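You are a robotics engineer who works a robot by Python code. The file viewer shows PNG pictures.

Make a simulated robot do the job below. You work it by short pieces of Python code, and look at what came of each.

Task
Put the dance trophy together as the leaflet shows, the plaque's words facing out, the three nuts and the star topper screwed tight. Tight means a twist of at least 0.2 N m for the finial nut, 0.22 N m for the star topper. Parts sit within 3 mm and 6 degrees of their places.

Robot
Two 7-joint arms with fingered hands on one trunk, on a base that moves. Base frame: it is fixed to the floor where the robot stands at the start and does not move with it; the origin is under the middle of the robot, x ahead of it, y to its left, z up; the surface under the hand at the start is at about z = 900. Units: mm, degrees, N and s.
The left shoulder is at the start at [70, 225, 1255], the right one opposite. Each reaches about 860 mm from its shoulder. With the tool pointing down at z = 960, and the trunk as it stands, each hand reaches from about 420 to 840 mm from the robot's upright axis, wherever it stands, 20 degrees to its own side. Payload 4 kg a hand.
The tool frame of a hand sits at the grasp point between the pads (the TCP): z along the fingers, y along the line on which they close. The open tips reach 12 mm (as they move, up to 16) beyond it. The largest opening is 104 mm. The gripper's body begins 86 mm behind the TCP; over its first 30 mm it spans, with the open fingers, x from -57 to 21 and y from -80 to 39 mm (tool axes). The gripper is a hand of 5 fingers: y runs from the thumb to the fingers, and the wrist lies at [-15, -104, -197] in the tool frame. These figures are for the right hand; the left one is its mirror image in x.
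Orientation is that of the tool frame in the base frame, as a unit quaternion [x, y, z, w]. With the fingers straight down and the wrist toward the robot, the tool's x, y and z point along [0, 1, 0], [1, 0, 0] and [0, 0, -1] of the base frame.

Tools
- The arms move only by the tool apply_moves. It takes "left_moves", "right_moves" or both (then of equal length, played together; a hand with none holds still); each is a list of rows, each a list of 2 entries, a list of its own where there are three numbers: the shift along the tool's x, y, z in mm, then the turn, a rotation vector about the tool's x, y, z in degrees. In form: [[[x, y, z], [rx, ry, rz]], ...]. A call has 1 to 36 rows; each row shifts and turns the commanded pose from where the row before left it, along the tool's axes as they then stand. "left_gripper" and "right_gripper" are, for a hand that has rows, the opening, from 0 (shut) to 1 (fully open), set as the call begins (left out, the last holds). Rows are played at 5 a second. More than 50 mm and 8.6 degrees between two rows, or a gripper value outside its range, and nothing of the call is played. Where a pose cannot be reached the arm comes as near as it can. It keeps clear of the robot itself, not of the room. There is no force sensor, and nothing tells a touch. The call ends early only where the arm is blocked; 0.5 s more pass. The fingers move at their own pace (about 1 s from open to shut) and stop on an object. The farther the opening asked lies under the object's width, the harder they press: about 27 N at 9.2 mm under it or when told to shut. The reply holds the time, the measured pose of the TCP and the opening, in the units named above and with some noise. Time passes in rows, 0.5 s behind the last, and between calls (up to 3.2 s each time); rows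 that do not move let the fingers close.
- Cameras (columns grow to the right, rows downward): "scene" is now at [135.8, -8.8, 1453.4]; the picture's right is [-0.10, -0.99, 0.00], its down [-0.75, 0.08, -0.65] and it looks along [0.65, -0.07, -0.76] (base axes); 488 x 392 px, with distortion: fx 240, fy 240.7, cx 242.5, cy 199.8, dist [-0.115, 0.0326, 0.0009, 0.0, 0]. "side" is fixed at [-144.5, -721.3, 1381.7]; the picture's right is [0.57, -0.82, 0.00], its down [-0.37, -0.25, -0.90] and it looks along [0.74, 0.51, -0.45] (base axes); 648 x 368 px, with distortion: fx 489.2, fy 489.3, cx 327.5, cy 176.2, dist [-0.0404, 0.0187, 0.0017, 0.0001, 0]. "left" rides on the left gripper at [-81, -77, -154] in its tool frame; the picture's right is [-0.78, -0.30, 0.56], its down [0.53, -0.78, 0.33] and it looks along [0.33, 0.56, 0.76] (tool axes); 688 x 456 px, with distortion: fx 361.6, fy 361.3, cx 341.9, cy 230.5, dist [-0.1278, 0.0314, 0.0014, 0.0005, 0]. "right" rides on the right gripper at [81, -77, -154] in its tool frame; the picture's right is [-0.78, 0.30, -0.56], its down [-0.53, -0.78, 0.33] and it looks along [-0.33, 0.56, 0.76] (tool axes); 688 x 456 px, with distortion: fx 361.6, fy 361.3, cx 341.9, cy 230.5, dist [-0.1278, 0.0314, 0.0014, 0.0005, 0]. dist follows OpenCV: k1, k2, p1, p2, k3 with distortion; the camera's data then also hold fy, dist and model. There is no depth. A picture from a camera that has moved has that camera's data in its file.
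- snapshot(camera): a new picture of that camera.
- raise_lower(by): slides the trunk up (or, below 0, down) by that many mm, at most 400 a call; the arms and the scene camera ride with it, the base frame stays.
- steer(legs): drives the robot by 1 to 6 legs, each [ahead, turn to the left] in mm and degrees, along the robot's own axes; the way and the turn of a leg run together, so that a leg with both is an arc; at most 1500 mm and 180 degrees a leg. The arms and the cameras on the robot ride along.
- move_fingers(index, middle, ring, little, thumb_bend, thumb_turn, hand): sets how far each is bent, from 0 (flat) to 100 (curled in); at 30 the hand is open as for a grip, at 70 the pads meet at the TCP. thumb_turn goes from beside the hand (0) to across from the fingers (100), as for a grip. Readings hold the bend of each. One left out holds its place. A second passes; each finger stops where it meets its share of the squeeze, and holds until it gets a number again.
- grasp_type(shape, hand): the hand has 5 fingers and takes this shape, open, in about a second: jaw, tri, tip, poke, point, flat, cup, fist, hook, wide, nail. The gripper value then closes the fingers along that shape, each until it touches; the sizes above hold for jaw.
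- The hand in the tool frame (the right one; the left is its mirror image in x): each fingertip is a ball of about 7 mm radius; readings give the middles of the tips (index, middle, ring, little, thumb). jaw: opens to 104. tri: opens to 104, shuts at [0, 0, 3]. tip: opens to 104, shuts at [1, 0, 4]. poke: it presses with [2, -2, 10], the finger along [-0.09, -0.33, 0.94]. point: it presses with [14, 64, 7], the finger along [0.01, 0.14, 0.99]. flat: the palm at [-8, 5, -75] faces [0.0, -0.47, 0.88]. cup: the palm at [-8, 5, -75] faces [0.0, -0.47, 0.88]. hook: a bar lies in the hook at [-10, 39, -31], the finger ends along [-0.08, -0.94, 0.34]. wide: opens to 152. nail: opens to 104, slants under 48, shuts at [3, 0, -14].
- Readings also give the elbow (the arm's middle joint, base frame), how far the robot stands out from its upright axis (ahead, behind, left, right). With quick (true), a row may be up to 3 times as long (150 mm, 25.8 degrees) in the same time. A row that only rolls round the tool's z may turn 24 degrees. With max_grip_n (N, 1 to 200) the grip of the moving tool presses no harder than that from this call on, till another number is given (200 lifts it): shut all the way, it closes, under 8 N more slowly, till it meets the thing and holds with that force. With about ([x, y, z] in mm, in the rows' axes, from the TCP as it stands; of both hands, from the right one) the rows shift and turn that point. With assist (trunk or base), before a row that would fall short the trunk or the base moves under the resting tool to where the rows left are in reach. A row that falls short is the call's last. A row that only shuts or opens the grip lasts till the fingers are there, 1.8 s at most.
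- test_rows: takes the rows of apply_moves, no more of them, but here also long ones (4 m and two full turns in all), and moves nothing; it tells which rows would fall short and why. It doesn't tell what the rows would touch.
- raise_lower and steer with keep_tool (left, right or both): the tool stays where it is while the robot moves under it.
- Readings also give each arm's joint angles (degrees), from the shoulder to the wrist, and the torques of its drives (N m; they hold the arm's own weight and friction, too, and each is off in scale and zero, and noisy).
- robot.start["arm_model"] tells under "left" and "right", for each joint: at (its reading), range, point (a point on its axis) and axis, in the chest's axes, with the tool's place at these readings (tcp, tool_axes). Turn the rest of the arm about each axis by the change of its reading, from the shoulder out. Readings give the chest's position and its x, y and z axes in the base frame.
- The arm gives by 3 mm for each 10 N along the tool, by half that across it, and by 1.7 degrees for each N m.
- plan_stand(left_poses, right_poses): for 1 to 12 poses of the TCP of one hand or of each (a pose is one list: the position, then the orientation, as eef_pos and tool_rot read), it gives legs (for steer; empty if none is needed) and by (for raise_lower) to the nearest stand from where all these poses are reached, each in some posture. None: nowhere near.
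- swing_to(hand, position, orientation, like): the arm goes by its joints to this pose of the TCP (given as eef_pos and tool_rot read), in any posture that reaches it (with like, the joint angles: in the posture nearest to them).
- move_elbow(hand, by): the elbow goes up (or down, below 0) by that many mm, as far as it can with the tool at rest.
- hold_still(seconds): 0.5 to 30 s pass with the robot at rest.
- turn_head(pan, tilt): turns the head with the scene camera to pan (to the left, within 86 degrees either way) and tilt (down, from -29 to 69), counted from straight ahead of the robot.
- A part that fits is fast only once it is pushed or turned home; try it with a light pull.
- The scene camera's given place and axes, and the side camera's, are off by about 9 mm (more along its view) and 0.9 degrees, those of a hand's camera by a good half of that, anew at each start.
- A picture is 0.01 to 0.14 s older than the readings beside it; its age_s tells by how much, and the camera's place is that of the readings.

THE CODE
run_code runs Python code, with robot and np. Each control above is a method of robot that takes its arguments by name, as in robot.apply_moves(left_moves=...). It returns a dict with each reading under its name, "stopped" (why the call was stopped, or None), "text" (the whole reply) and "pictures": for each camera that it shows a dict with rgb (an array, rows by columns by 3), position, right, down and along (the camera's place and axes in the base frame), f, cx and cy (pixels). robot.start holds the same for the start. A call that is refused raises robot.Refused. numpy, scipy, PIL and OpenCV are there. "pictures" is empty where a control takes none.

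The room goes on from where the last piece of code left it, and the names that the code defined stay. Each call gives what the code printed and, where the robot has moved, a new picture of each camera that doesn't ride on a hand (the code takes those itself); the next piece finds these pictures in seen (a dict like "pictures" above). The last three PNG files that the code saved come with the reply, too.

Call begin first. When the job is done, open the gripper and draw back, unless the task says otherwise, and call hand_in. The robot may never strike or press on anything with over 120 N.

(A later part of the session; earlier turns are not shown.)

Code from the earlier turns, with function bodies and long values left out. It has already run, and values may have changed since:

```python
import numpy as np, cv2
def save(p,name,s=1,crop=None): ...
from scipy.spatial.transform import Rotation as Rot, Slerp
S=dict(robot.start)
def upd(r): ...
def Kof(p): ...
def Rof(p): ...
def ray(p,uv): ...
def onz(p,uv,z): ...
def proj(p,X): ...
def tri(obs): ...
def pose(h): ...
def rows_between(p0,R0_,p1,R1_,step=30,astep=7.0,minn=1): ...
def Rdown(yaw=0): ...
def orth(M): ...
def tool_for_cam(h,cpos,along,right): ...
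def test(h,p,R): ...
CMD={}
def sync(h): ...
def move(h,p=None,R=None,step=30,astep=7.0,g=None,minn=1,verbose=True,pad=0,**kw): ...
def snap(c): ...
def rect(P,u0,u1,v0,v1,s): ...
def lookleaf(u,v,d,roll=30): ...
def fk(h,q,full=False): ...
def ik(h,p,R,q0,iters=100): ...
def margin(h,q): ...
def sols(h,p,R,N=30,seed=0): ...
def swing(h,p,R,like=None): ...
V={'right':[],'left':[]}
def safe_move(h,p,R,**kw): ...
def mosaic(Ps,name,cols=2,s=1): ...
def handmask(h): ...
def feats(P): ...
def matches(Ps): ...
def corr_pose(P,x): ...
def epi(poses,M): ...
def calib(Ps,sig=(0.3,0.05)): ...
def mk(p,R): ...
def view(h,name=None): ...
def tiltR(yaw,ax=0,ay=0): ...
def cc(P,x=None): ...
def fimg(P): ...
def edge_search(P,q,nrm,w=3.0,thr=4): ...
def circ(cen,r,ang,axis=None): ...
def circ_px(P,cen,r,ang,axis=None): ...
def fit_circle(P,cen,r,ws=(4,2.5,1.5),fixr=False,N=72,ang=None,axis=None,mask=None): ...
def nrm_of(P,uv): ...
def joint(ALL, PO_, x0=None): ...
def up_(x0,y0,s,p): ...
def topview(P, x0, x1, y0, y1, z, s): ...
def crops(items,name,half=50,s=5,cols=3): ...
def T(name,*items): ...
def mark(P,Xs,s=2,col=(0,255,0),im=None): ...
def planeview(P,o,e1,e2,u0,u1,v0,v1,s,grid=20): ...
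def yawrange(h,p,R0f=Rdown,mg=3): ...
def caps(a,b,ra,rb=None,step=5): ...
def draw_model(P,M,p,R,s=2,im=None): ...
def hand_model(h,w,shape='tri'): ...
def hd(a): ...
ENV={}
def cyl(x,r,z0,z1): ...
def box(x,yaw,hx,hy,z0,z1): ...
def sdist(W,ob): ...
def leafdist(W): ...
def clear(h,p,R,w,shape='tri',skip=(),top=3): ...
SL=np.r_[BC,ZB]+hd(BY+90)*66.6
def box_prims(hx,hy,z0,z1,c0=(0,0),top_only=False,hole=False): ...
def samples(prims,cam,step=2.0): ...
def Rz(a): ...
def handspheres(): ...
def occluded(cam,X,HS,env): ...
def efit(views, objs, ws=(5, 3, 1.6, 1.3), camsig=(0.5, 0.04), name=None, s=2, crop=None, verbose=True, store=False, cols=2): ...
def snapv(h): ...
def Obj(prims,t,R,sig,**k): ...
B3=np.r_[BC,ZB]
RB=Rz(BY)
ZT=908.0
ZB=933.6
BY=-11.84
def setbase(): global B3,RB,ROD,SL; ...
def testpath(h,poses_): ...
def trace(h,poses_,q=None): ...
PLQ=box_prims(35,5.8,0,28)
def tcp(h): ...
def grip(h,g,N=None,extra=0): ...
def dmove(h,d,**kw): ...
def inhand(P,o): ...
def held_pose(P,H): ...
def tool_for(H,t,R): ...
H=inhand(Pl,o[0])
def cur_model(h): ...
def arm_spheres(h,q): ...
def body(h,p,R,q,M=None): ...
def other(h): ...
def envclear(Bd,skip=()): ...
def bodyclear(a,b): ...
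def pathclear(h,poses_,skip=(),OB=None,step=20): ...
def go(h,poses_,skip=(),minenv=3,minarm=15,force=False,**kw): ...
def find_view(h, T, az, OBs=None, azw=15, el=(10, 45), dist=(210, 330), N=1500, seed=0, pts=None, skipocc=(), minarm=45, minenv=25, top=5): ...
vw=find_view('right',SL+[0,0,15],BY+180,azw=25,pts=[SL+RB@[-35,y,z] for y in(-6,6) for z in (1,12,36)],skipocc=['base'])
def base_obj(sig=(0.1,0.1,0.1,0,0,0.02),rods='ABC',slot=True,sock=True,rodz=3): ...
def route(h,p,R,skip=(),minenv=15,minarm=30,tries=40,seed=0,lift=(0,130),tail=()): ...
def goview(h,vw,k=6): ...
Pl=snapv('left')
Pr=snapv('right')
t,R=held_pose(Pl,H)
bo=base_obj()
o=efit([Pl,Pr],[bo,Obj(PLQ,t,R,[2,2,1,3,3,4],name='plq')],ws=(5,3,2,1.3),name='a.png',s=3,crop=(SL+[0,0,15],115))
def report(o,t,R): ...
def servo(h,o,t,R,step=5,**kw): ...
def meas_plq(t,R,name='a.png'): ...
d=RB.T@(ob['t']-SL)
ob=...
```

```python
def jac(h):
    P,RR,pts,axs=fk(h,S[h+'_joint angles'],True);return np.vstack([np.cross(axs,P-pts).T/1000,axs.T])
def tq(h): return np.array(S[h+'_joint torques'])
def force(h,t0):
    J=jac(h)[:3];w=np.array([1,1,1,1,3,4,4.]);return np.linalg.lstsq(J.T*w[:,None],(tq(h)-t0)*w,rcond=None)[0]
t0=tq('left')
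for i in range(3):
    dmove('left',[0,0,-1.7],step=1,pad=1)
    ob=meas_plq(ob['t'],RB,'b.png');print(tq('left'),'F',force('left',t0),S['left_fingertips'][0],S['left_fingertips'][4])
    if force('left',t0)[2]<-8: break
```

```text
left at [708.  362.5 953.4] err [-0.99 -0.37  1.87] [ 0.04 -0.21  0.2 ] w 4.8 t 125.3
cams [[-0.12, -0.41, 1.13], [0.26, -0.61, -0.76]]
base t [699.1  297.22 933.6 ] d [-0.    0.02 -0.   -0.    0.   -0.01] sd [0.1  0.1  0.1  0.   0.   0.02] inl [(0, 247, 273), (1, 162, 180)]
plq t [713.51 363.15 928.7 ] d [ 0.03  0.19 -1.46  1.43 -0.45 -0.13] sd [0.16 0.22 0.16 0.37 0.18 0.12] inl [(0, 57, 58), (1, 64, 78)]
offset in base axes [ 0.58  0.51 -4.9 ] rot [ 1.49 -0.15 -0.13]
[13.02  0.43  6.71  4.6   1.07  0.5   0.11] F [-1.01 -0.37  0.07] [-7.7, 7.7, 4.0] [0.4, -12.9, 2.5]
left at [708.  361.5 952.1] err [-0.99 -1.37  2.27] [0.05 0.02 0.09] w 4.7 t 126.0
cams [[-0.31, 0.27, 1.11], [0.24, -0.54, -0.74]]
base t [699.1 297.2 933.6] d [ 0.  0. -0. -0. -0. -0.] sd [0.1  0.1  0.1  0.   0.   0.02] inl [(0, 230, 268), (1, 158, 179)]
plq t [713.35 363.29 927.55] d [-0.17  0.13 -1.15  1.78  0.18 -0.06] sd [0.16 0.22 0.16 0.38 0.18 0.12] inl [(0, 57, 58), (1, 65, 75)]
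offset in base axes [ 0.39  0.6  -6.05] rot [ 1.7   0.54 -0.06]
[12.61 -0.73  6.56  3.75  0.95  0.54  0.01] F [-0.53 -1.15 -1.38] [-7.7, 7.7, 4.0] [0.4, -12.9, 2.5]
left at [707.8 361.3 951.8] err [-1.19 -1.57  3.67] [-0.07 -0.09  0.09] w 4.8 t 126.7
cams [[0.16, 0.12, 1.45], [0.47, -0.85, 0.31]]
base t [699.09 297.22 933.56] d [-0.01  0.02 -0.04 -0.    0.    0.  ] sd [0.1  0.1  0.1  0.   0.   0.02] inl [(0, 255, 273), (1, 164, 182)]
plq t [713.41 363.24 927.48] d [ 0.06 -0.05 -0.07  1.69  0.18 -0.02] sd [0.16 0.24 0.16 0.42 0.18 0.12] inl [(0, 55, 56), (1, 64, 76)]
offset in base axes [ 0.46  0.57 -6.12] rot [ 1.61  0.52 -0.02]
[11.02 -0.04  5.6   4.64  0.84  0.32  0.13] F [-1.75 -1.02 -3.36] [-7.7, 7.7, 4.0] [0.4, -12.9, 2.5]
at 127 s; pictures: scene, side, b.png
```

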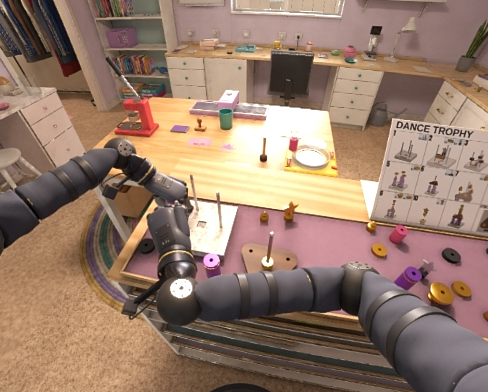

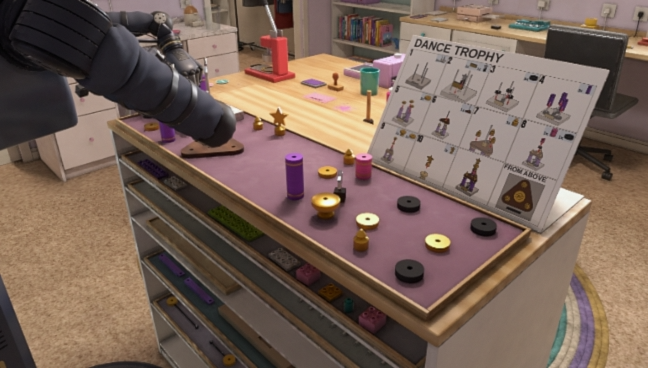

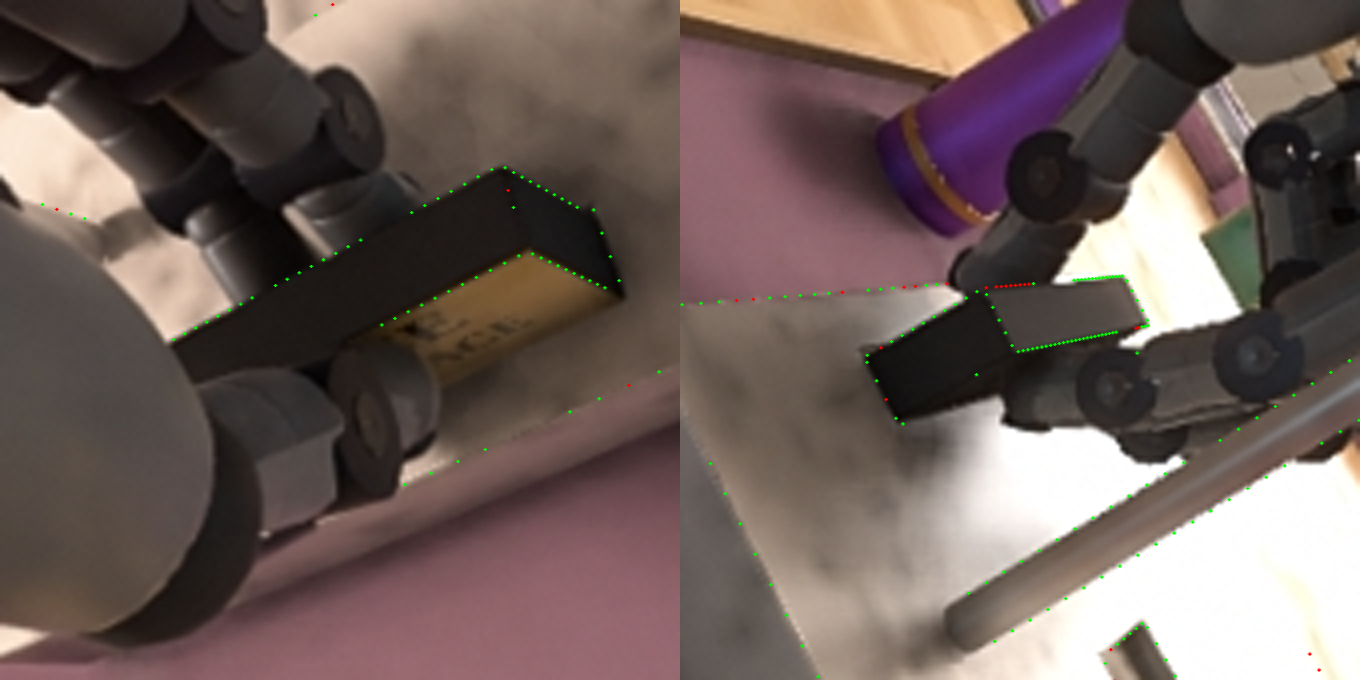

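```python
dmove('left',[0,0,-2],step=1,pad=1)
ob=meas_plq(ob['t'],RB,'b.png');print(tq('left'),'F',force('left',t0))
dmove('left',[0,0.4,3],step=1.5)
grip('left',0.24)
dmove('left',[0,0,40],step=10)
ob=meas_plq(ob['t'],RB,'b.png')
ENV['plq']=[box(SL,BY,35,6,ZB,ZB+22)]
```

```text
left at [708.2 362.8 951.6] err [-0.79 -0.07  5.47] [-0.08 -0.32  0.21] w 4.6 t 127.4
cams [[0.01, -0.51, 1.4], [0.41, -0.64, -0.13]]
base t [699.09 297.22 933.57] d [-0.01  0.02 -0.03 -0.   -0.   -0.  ] sd [0.1  0.1  0.1  0.   0.   0.02] inl [(0, 257, 272), (1, 174, 189)]
plq t [713.42 363.19 927.45] d [ 0.01 -0.05 -0.03  1.24  0.25 -0.08] sd [0.16 0.24 0.16 0.42 0.19 0.12] inl [(0, 54, 56), (1, 68, 77)]
offset in base axes [ 0.47  0.53 -6.15] rot [ 1.16  0.5  -0.08]
[10.07 -0.92  4.58  3.57  0.62  0.54 -0.03] F [-0.49 -2.04 -6.52]
left at [708.2 362.7 951.9] err [-0.79 -0.57  2.77] [-0.08 -0.2   0.2 ] w 4.6 t 128.3
left w 22.9 [-7.6, 19.3, 4.1] [8.5, 18.8, 4.4] [-0.6, -20.8, 3.3] None
left at [707.5 361.4 989.8] err [-1.49 -1.87  0.67] [-0.29  0.04  0.09] w 22.8 t 131.2
cams [[-0.18, 0.35, 1.22], [-0.26, -0.91, 0.25]]
base t [699.11 297.21 933.57] d [ 0.01  0.01 -0.03 -0.    0.    0.  ] sd [0.1  0.1  0.1  0.   0.   0.02] inl [(0, 265, 281), (1, 165, 186)]
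plq t [713.64 363.53 927.49] d [ 0.22  0.34  0.04 -0.96  0.71 -0.07] sd [0.17 0.22 0.16 0.39 0.19 0.1 ] inl [(0, 73, 73), (1, 90, 95)]
offset in base axes [ 0.62  0.9  -6.11] rot [-1.08  0.5  -0.07]
at 131 s; pictures: scene, side, b.png
```

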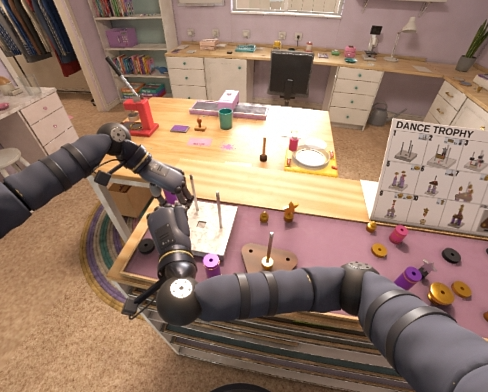

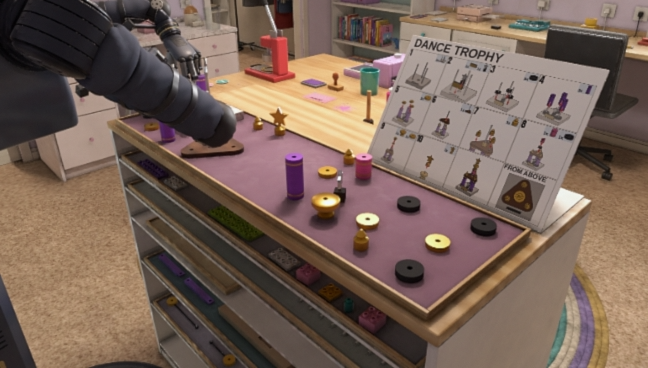

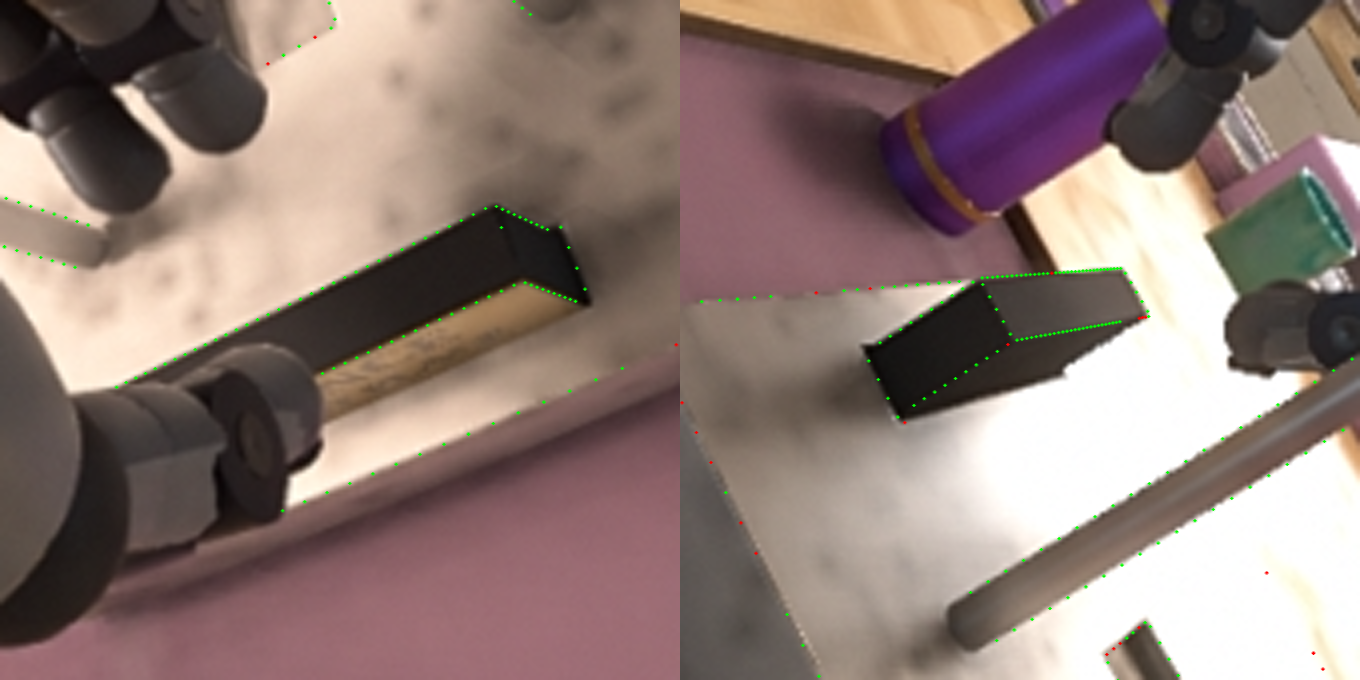

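```python
SS=np.array([542.4,-267.7,ZT]);SY=26.4
for h,yaw in (('left',BY-90),('right',BY+90)):
    for ax in (0,-10,10):
        for ay in (-15,-10,-5,0,5,10,15):
            R=tiltR(yaw,ax,ay);p=B3+[0,0,-6+49]-R[:,2]*3.5
            print(h,ax,ay,clear(h,p,R,16,top=3),clear(h,p,R,16,'tip',top=2))
for yaw in (SY+90,SY-90):
    R=Rdown(yaw);p=SS+[0,0,52.5];print(yaw,clear('right',p,R,20,skip=('ss',)))
```

```text
left 0 -15 [('rodA', -5.9), ('rodB', 4.5), ('base', 32.8)] [('rodA', -5.9), ('rodB', 4.9)]
left 0 -10 [('rodA', -3.4), ('rodB', 5.0), ('base', 33.5)] [('rodA', -3.4), ('rodB', 4.5)]
left 0 -5 [('rodA', 0.2), ('rodB', 3.4), ('rodC', 32.9)] [('rodA', 0.2), ('rodB', 4.8)]
left 0 0 [('rodB', 1.3), ('rodA', 5.6), ('rodC', 25.0)] [('rodA', 5.6), ('rodB', 5.7)]
left 0 5 [('rodB', -0.4), ('rodA', 12.4), ('rodC', 16.7)] [('rodB', 7.1), ('rodA', 12.4)]
left 0 10 [('rodB', -1.3), ('rodC', 8.4), ('rodA', 19.4)] [('rodC', 8.4), ('rodB', 8.9)]
left 0 15 [('rodB', -1.3), ('rodC', 0.1), ('rodA', 24.4)] [('rodC', 0.1), ('rodB', 10.8)]
left -10 -15 [('rodA', -13.4), ('rodB', 11.8), ('base', 32.6)] [('rodA', -13.4), ('rodB', 12.1)]
left -10 -10 [('rodA', -11.0), ('rodB', 11.2), ('base', 32.6)] [('rodA', -11.0), ('rodB', 11.7)]
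left -10 -5 [('rodA', -7.7), ('rodB', 9.2), ('base', 32.6)] [('rodA', -7.7), ('rodB', 11.9)]
left -10 0 [('rodA', -2.7), ('rodB', 7.5), ('rodC', 24.9)] [('rodA', -2.7), ('rodB', 12.5)]
left -10 5 [('rodA', 4.9), ('rodB', 6.4), ('rodC', 16.2)] [('rodA', 4.9), ('rodB', 13.6)]
left -10 10 [('rodB', 5.9), ('rodC', 7.4), ('rodA', 13.1)] [('rodC', 7.4), ('rodA', 13.1)]
left -10 15 [('rodC', -1.4), ('rodB', 6.0), ('rodA', 18.5)] [('rodC', -1.4), ('rodB', 16.1)]
left 10 -15 [('rodB', -1.7), ('rodA', 4.3), ('base', 30.0)] [('rodB', -1.2), ('rodA', 4.3)]
left 10 -10 [('rodB', -2.1), ('rodA', 6.9), ('base', 30.7)] [('rodB', -2.1), ('rodA', 6.9)]
left 10 -5 [('rodB', -0.6), ('rodA', 10.4), ('base', 31.4)] [('rodB', -0.9), ('rodA', 10.4)]
left 10 0 [('rodB', -2.7), ('rodA', 15.6), ('rodC', 27.6)] [('rodB', -0.2), ('rodA', 15.6)]
left 10 5 [('rodB', -5.1), ('rodC', 20.3), ('rodA', 22.0)] [('rodB', -3.1), ('rodC', 20.3)]
left 10 10 [('rodB', -6.9), ('rodC', 12.9), ('rodA', 28.4)] [('rodB', -1.4), ('rodC', 12.9)]
left 10 15 [('rodB', -7.4), ('rodC', 6.0), ('base', 30.1)] [('rodB', 1.0), ('rodC', 6.0)]
right 0 -15 [('rodC', 0.4), ('rodB', 10.2), ('rodA', 10.7)] [('rodC', 0.4), ('rodB', 10.2)]
right 0 -10 [('rodA', 6.3), ('rodC', 7.6), ('rodB', 8.0)] [('rodA', 6.3), ('rodC', 7.6)]
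right 0 -5 [('rodA', -0.2), ('rodB', 6.2), ('rodC', 15.1)] [('rodA', -0.2), ('rodB', 6.2)]
right 0 0 [('rodA', -4.9), ('rodB', 5.1), ('rodC', 22.6)] [('rodA', -4.9), ('rodB', 5.1)]
right 0 5 [('rodA', -6.2), ('rodB', 5.3), ('rodC', 29.4)] [('rodA', -6.2), ('rodB', 5.3)]
right 0 10 [('rodA', -8.2), ('rodB', 6.8), ('rodC', 30.1)] [('rodA', -8.2), ('rodB', 6.8)]
right 0 15 [('rodA', -12.3), ('rodB', 9.3), ('rodC', 30.6)] [('rodA', -12.3), ('rodB', 9.3)]
right -10 -15 [('rodB', 2.2), ('rodC', 4.9), ('rodA', 16.7)] [('rodB', 2.2), ('rodC', 4.9)]
right -10 -10 [('rodB', -0.6), ('rodC', 10.9), ('rodA', 13.2)] [('rodB', -0.6), ('rodC', 10.9)]
right -10 -5 [('rodB', -4.8), ('rodA', 10.3), ('rodC', 17.5)] [('rodB', -4.8), ('rodA', 10.3)]
right -10 0 [('rodB', -8.8), ('rodA', 8.2), ('rodC', 24.1)] [('rodB', -8.8), ('rodA', 8.2)]
right -10 5 [('rodB', -8.1), ('rodA', 6.9), ('rodC', 29.2)] [('rodB', -8.1), ('rodA', 6.9)]
right -10 10 [('rodB', -3.3), ('rodA', 2.8), ('rodC', 30.6)] [('rodB', -3.3), ('rodA', 2.8)]
right -10 15 [('rodA', 0.4), ('rodB', 0.4), ('rodC', 31.2)] [('rodA', 0.4), ('rodB', 0.4)]
right 10 -15 [('rodC', -0.9), ('rodA', 7.6), ('rodB', 18.7)] [('rodC', -0.9), ('rodA', 7.6)]
right 10 -10 [('rodA', 2.9), ('rodC', 6.8), ('rodB', 17.3)] [('rodA', 2.9), ('rodC', 6.8)]
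right 10 -5 [('rodA', -3.1), ('rodC', 14.9), ('rodB', 16.2)] [('rodA', -3.1), ('rodC', 14.9)]
right 10 0 [('rodA', -10.7), ('rodB', 15.9), ('rodC', 22.8)] [('rodA', -10.7), ('rodB', 15.9)]
right 10 5 [('rodA', -13.6), ('rodB', 16.2), ('rodC', 29.2)] [('rodA', -13.6), ('rodB', 16.2)]
right 10 10 [('rodA', -14.8), ('rodB', 17.3), ('plq', 28.8)] [('rodA', -14.8), ('rodB', 17.3)]
right 10 15 [('rodA', -16.7), ('rodB', 18.7), ('plq', 28.3)] [('rodA', -16.7), ('rodB', 18.7)]
116.4 [('p3', 17.5), ('cup', 18.9), ('table', 41.0)]
-63.6 [('cup', 25.9), ('p3', 27.8), ('table', 41.0)]
at 131 s; pictures: none, as the robot has not moved
```

```python
go('left',[(CMD['left'][0]+[0,0,130],CMD['left'][1]),([700,520,1160],Rdown(-70))])
Rg=tiltR(SY+90,0,-11);gp=SS+[0,0,49]-Rg[:,2]*3.8
rt_=route('right',[600,0,1150],Rdown(70));go('right',rt_);print(S['right_joint angles'],S['right_elbow'])
def elbow_to(h,z):
    d=z-S[h+'_elbow'][2]
    if abs(d)>15:
        r=upd(robot.move_elbow(hand=h,by=float(d)))
    print(h,'elbow',S[h+'_elbow'],S[h+'_joint angles'],pose(h)[0]-CMD[h][0])
elbow_to('right',1230)
def shape(h,s_): upd(robot.grasp_type(shape=s_,hand=h))
shape('right','tri');shape('left','fist')
Rs=tiltR(BY+90,0,-11);gs=B3+[0,0,-6+49]-Rs[:,2]*3.8
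path=[(gp+[0,0,170],Rg),(gp,Rg),(gp+[0,0,200],Rg),(gs+[0,0,170],Rs),(gs,Rs)]
print(testpath('right',path));trace('right',path);print(clear('right',gp,Rg,20,skip=('ss',)),clear('right',gs,Rs,16))
```

```text
path (13.9, 'rodA') 52 left at [ 699.5  519.8 1162.4] err [-0.5 -0.2  2.4] [-0.11 -0.02  0.28] w 22.9 t 134.3
path (26.2, 'rodC') 165 right at [ 598.9   -0.5 1150.3] err [-1.1 -0.5  0.3] [0.47 0.03 0.08] w 96.2 t 137.2
[75.1, 60.7, -54.9, 112.8, 104.1, -77.7, -18.8] [379.0, -311.1, 1226.3]
right elbow [379.0, -311.1, 1226.3] [75.1, 60.7, -54.9, 112.8, 104.1, -77.7, -18.8] [-1.1 -0.5  0.3]
every row is in reach
True [  65.   82.  -49.   84.  125. -110. -107.] 5 [ 269. -353. 1245.]
True [  48.   81.  -59.   83.  123.  -88. -125.] 27 [ 264. -352. 1221.]
True [  68.   80.  -47.   83.  125. -114. -103.] 1 [ 278. -352. 1246.]
True [ 87.  10. -70.  82.  80. -71. -12.] 33 [ 536.  -70. 1248.]
True [ 71.  12. -78.  82.  68. -56. -14.] 35 [ 518.  -79. 1158.]
[('p3', 17.3), ('cup', 18.5), ('table', 39.8)] [('rodC', 6.1), ('rodA', 7.4), ('rodB', 8.4)]
at 140 s; pictures: scene, side
```

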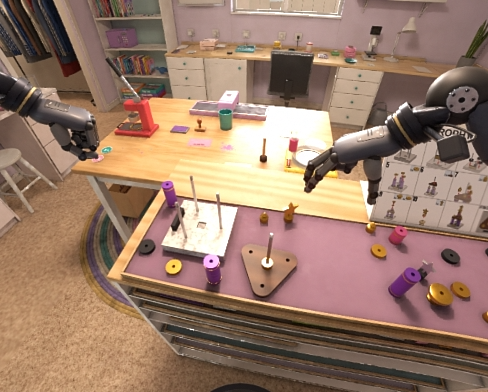

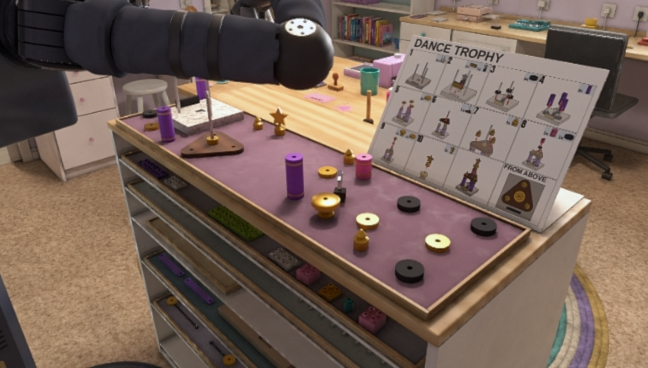

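```python
def star_prims(Ro,Ri,zc,th):
    v=[np.array([(Ro if i%2==0 else Ri)*np.sin(i*np.pi/5),0,zc+(Ro if i%2==0 else Ri)*np.cos(i*np.pi/5)]) for i in range(10)];P_=[]
    for i in range(10):
        a,b=v[i],v[(i+1)%10];d=b-a;nn_=np.array([-d[2],0,d[0]]);nn_/=np.linalg.norm(nn_)
        if i in (4,5): continue
        for s_ in (-1,1):
            ns=[(0,s_,0)]+([tuple(nn_)] if i in (0,9,1,8) else [])
            P_.append(('seg',a+[0,s_*th/2,0],b+[0,s_*th/2,0],ns))
    return P_
SSP=box_prims(11,11,0,22)+star_prims(19.6,9,46,6)
grip('right',0.2)
go('right',[(gp+[0,0,150],Rg),(gp+[0,0,35],Rg)],pad=1,skip=('ss',))
Pr=snapv('right');print(Pr['TP']-CMD['right'][0])
o=efit([Pr],[Obj(SSP,SS,Rz(SY),[2,2,0.3,0,0,3],self=['ss'],name='ss')],ws=(4,2,1.3),name='a.png',s=6,crop=(SS+[0,0,45],80))
```

```text
right w 20.2 [8.0, 16.8, 3.7] [-9.7, 16.9, 4.4] [-0.2, -17.9, 2.8] None
path (31.6, 'p3') 330 right at [ 542.  -266.5  993.9] err [ 0.25  1.52 -1.83] [ 0.4  -0.1  -0.11] w 20.2 t 148.1
[ 0.86  1.74 -0.69]
cams [[-0.08, -0.08, 0.84]]
ss t [ 543.69 -266.42  907.7 ] d [ 1.29  1.28 -0.3   0.   -0.   -0.28] sd [0.53 0.56 0.28 0.   0.   0.29] inl [(0, 110, 139)]
at 148 s; pictures: scene, side, a.png
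```

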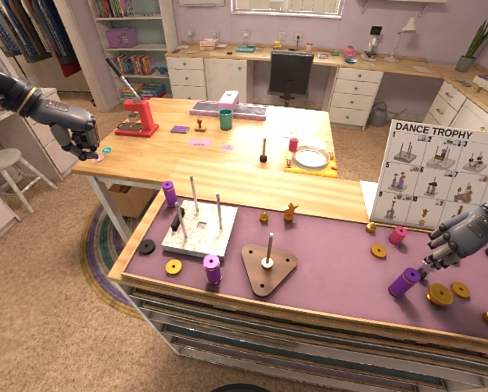

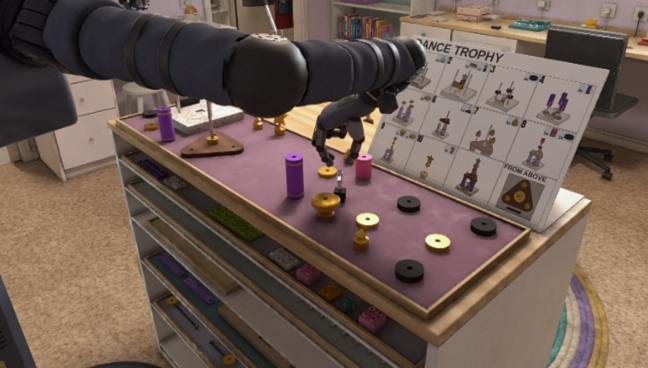

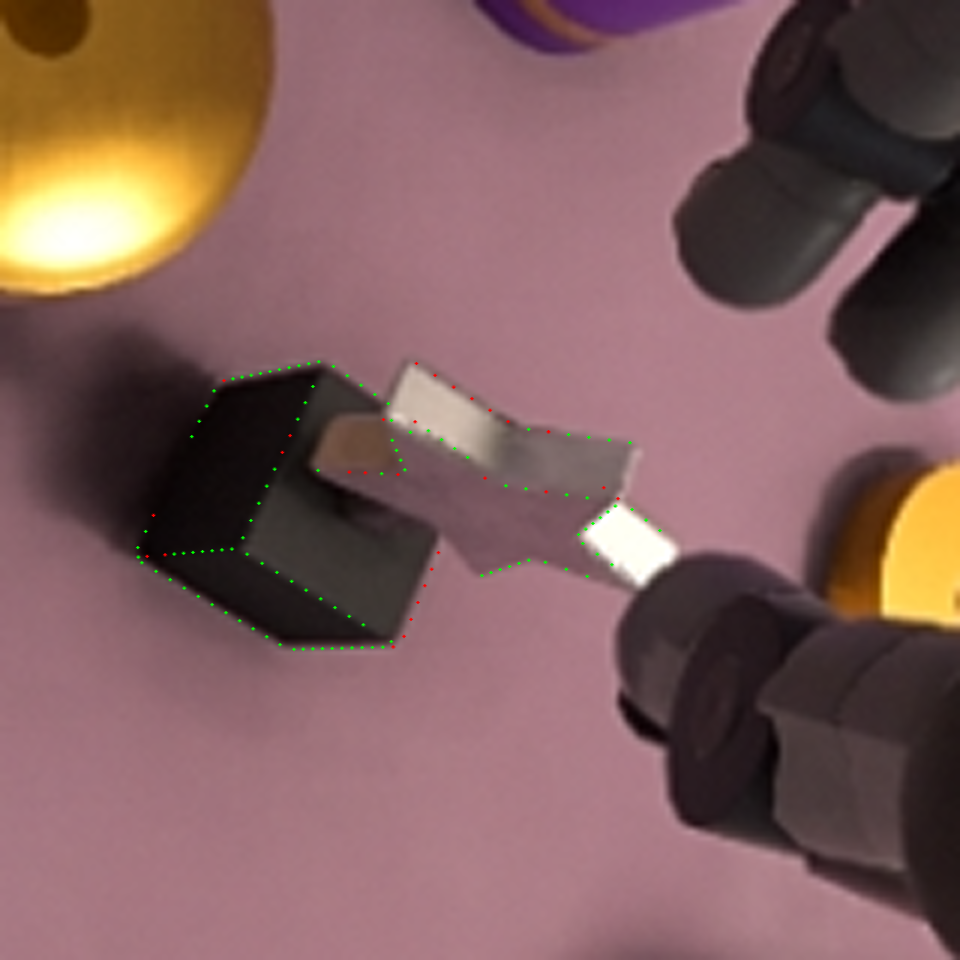

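```python
def inhand(P,o,i=0): return (P['TR'].T@(o['t']-P['TP']-o['cams'][i]),P['TR'].T@o['R'])
def goto_grip(h,P,o,local,tl=(0,-0.5,3.8),i=0,**kw):
    d=o['t']+np.array(local)-(P['TP']+o['cams'][i]+P['TR']@np.array(tl));print('shift',d);return dmove(h,d,**kw)
goto_grip('right',Pr,o[0],[0,0,48.5],step=10,pad=1)
grip('right',0,15)
dmove('right',[0,0,20],step=8,pad=1)
Pr=snapv('right')
o=efit([Pr],[Obj(SSP,o[0]['t']+[0,0,20],o[0]['R'],[2,2,1,3,3,4],self=['ss'],name='ss')],ws=(6,4,2,1.3),name='a.png',s=6,crop=(SS+[0,0,55],80))
H=inhand(Pr,o[0]);print(H)
```

```text
shift [  0.28   0.04 -35.96]
right at [ 541.3 -267.3  960. ] err [-0.74  0.68  0.23] [ 0.4  -0.1  -0.11] w 20.2 t 149.4
right w 1.6 [10.5, 6.9, 4.2] [-8.7, 7.0, 3.6] [0.8, -9.8, 2.9] None
right at [ 542.4 -266.3  979.7] err [ 0.36  1.68 -0.07] [ 0.4  -0.1  -0.11] w 2.4 t 151.9
cams [[-0.17, 0.02, 0.29]]
ss t [ 546.48 -266.78  926.54] d [ 2.79 -0.36 -1.16 -3.49 -1.36  2.71] sd [0.54 0.57 0.62 0.25 0.18 0.29] inl [(0, 102, 113)]
(array([ 7.56, -2.2 , 52.89]), array([[-0.98,  0.06, -0.2 ],
       [ 0.04,  1.  ,  0.07],
       [ 0.2 ,  0.06, -0.98]]))
at 152 s; pictures: scene, side, a.png
```

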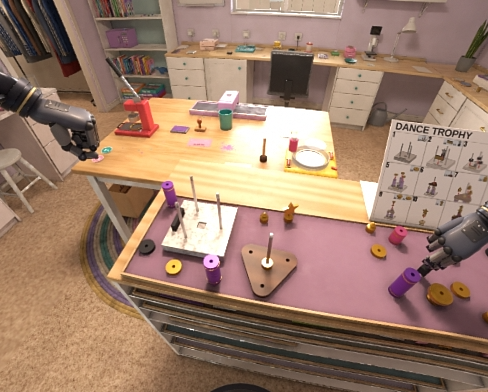

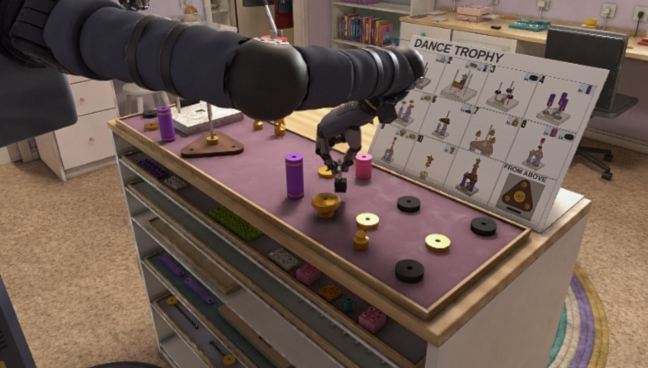

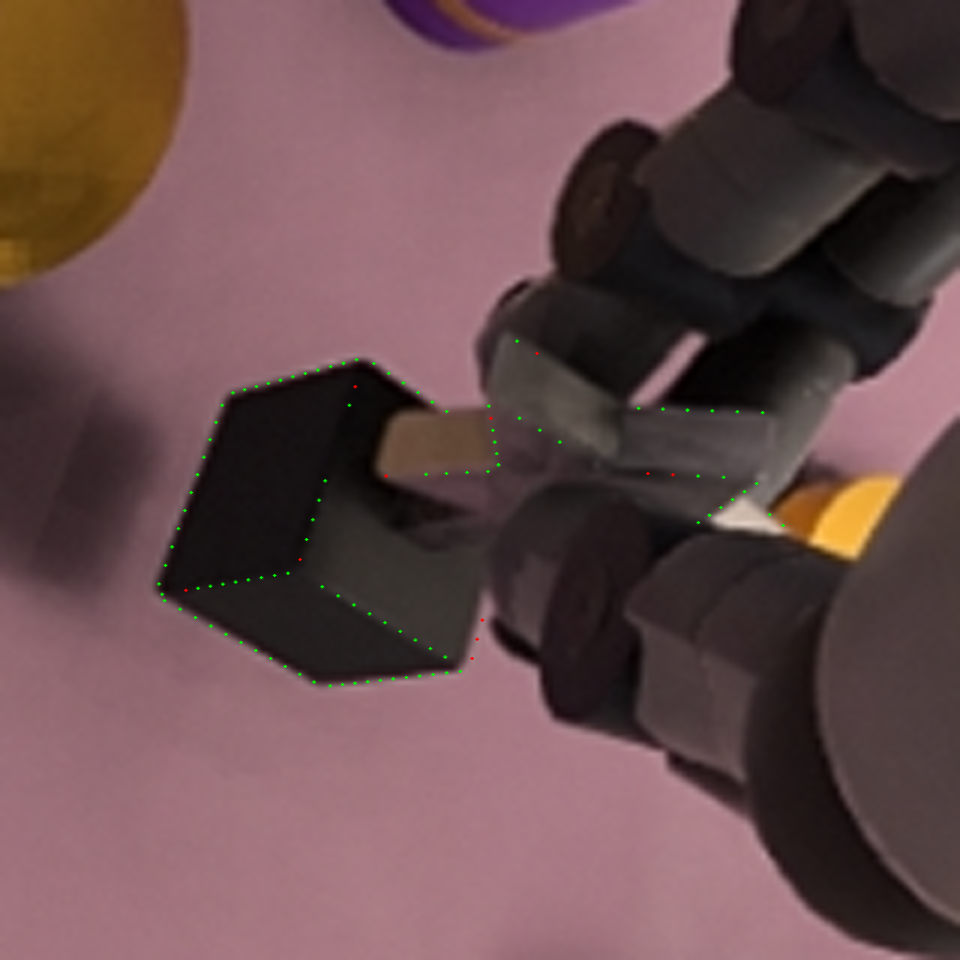

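```python
del ENV['ss']
ps,Rs=tool_for(H,B3,RB);print(ps,clear('right',ps+[0,0,-6],Rs,4),clear('right',ps+[0,0,-6],Rs,14),[clear('right',ps+[0,0,z],Rs,4,top=1) for z in (10,30,50,70)])
go('right',[(CMD['right'][0]+[0,0,150],CMD['right'][1]),([620,-50,1170],Rs),(ps+[0,0,165],Rs)],pad=1)
Pr=snapv('right');t,R=held_pose(Pr,H)
o=efit([Pr],[base_obj(),Obj(SSP,t,R,[2,2,1,3,3,4],name='ss')],ws=(4,2,1.3),name='a.png',s=2)
H=inhand(Pr,o[1]);print(H)
ps,Rs=tool_for(H,B3,RB);print(ps,clear('right',ps+[0,0,-6],Rs,4),clear('right',ps+[0,0,-6],Rs,14))
def future(h,p,R):
    q,ok=ik(h,np.array(p,float),R,S[h+'_joint angles']);return body(h,np.array(p,float),R,q)
OBs=[future('right',ps+[0,0,z],Rs) for z in (0,80,165)]
vw=find_view('left',B3+[0,0,15],112,OBs=OBs,azw=25,el=(20,45),pts=[B3+RB@[x,11,z] for x in(-11,11) for z in (1,12,25)],skipocc=['base'])
```

```text
[695.75 296.55 986.97] [('rodC', 5.1), ('rodB', 9.3), ('rodA', 13.2)] [('rodC', 5.1), ('rodB', 7.8), ('rodA', 13.2)] [[('rodC', 6.9)], [('rodB', 9.3)], [('rodB', 12.9)], [('rodB', 18.5)]]
path (39.4, 'p3') 133 right at [ 695.9  296.3 1153.9] err [ 0.15 -0.25  1.93] [0.2  0.1  0.03] w 2.2 t 158.5
cams [[-0.51, -0.33, -0.27]]
base t [699.12 297.21 933.62] d [ 0.02  0.01  0.02 -0.   -0.   -0.01] sd [0.1  0.1  0.1  0.   0.   0.02] inl [(0, 366, 408)]
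ss t [ 698.99  297.31 1098.77] d [-0.42 -0.36 -1.13  0.06  1.67  2.46] sd [0.37 0.19 0.52 0.14 0.26 0.32] inl [(0, 93, 106)]
(array([ 7.63, -2.27, 53.75]), array([[-0.97,  0.1 , -0.23],
       [ 0.09,  0.99,  0.08],
       [ 0.23,  0.05, -0.97]]))
[694.05 296.83 987.7 ] [('rodC', 2.2), ('rodB', 11.6), ('rodA', 16.4)] [('rodC', 2.2), ('rodB', 11.2), ('rodA', 16.4)]
[ 797.74  393.74 1022.13] {'D': 226, 'az': 108, 'el': 26, 'env': 28, 'arm': 56, 'mg': 30, 'occ': np.float64(0.0), 'ang': 47}
[740.94 447.89 958.62] {'D': 239, 'az': 120, 'el': 36, 'env': 29, 'arm': 89, 'mg': 51, 'occ': np.float64(0.0), 'ang': 36}
[752.87 410.71 988.86] {'D': 228, 'az': 125, 'el': 22, 'env': 43, 'arm': 46, 'mg': 43, 'occ': np.float64(0.0), 'ang': 41}
[ 761.26  383.58 1023.93] {'D': 257, 'az': 112, 'el': 38, 'env': 45, 'arm': 47, 'mg': 26, 'occ': np.float64(0.0), 'ang': 40}
[710.86 393.77 958.75] {'D': 245, 'az': 114, 'el': 43, 'env': 31, 'arm': 54, 'mg': 43, 'occ': np.float64(0.0), 'ang': 72}
at 158 s; pictures: scene, side, a.png
```

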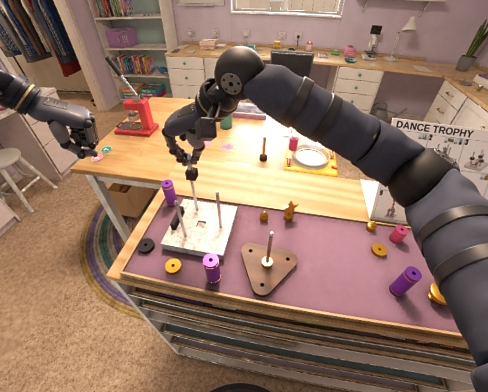

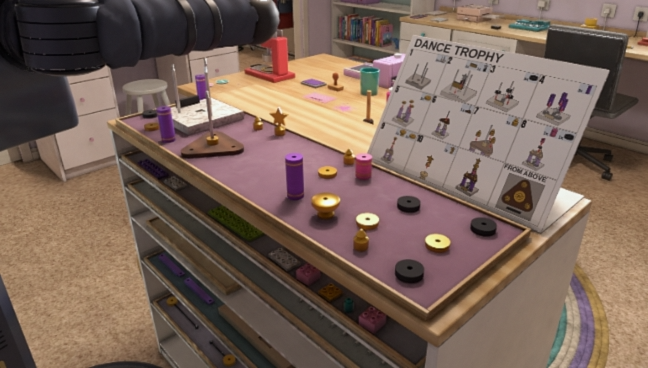

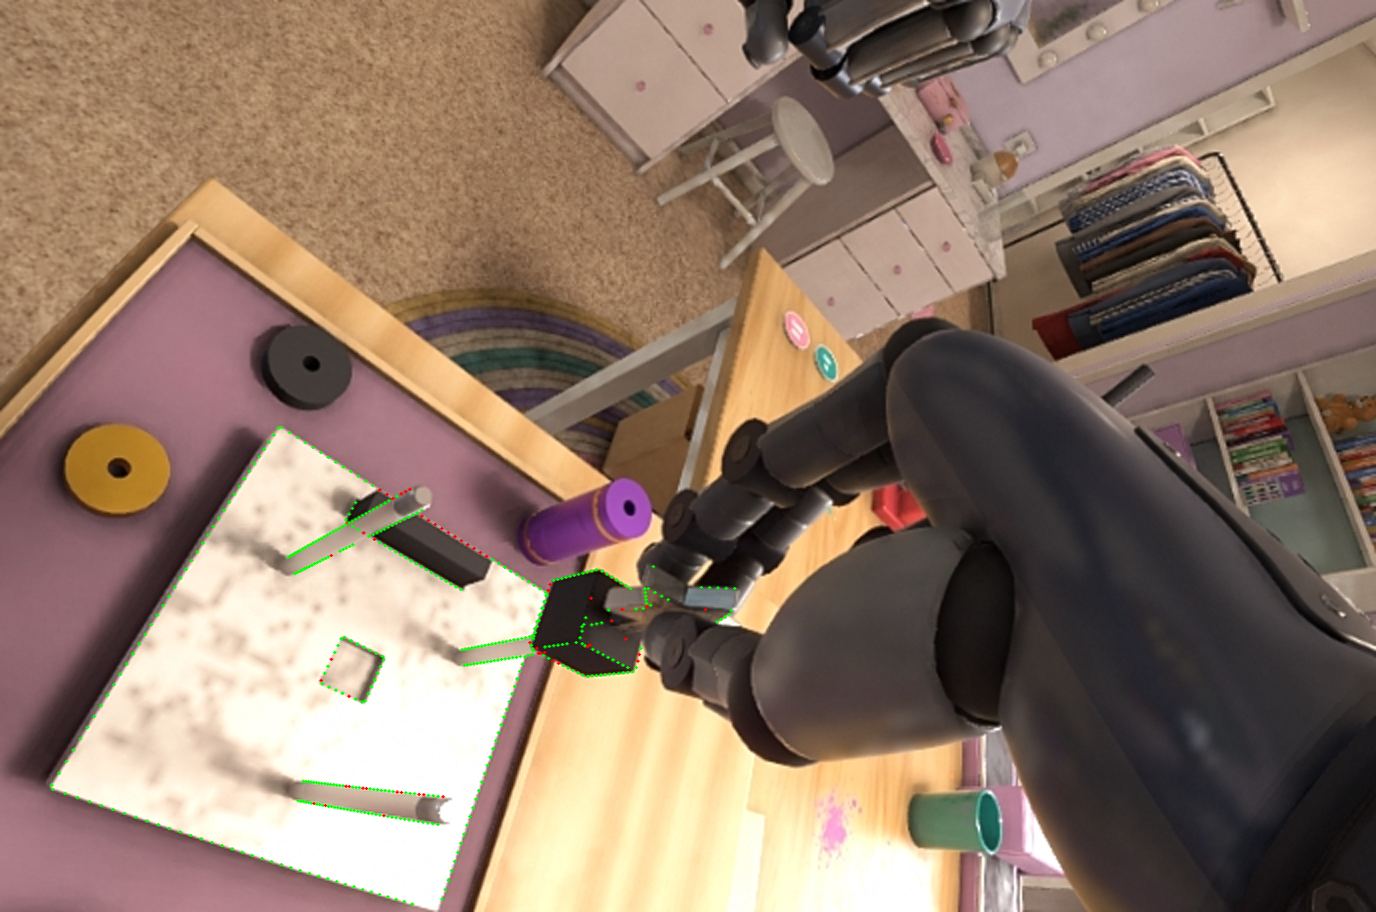

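```python
goview('left',[vw[2],vw[0],vw[3]])
go('right',[(ps+[0,0,150],Rs),(ps+[0,0,35],Rs)],pad=1,step=20)
def meas_ss(t=None,R=None,name='a.png',sg=(2,2,2,3,3,3)):
    global H
    Pr=snapv('right');Pl=snapv('left')
    if t is None: t,R=held_pose(Pr,H)
    bo=base_obj(slot=False);bo['occ']=[box(t,BY,12,12,t[2],t[2]+22),box(t,BY,20,4,t[2]+22,t[2]+66)]
    pr=SSP
    if t[2]<=ZB: pr=[x for i,x in enumerate(box_prims(11,11,ZB-t[2]+1,22)) if i%3!=1]+star_prims(19.6,9,46,6)
    o=efit([Pr,Pl],[bo,Obj(pr,t,R,sg,name='ss')],ws=(5,3,2,1.3),name=name,s=4,crop=(t+[0,0,20],85),camsig=(0.7,0.05))
    report(o[1],B3,RB);H=inhand(Pr,o[1]);return o[1]
ob=meas_ss();print(H)
ps,Rs=tool_for(H,B3,RB);print(clear('right',ps+[0,0,-6],Rs,4),clear('right',ps+[0,0,-6],Rs,14))
save(V['left'][-1],'b.png',2)
```

```text
{'D': 228, 'az': 125, 'el': 22, 'env': 43, 'arm': 46, 'mg': 43, 'occ': np.float64(0.0), 'ang': 41}
path (43.2, 'p2') 97 left at [752.1 409.4 990.3] err [-0.77 -1.31  1.44] [-0.26 -0.15  0.26] w 0.0 t 160.4
path (12.2, 'rodC') 46 right at [ 694.8  299.  1024. ] err [0.75 2.17 1.3 ] [ 0.36 -0.05  0.37] w 2.3 t 162.9
cams [[-0.35, -1.24, -0.93], [-0.9, -0.53, 0.32]]
base t [699.13 297.24 933.61] d [ 0.03  0.04  0.01 -0.    0.    0.  ] sd [0.1  0.1  0.1  0.   0.   0.02] inl [(0, 262, 274), (1, 297, 316)]
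ss t [697.13 298.61 973.21] d [-2.29 -1.59  2.26  0.58 -2.18 -2.01] sd [0.14 0.13 0.13 0.12 0.16 0.27] inl [(0, 82, 109), (1, 38, 49)]
offset in base axes [-2.22  0.98 39.61] rot [ 1.35 -2.01 -1.66]
(array([ 8.61, -2.9 , 50.18]), array([[-0.98,  0.06, -0.19],
       [ 0.05,  1.  ,  0.06],
       [ 0.2 ,  0.04, -0.98]]))
[('rodC', 7.2), ('rodB', 8.7), ('rodA', 10.1)] [('rodC', 7.2), ('rodB', 8.3), ('rodA', 10.1)]
at 163 s; pictures: scene, side, a.png, b.png
```

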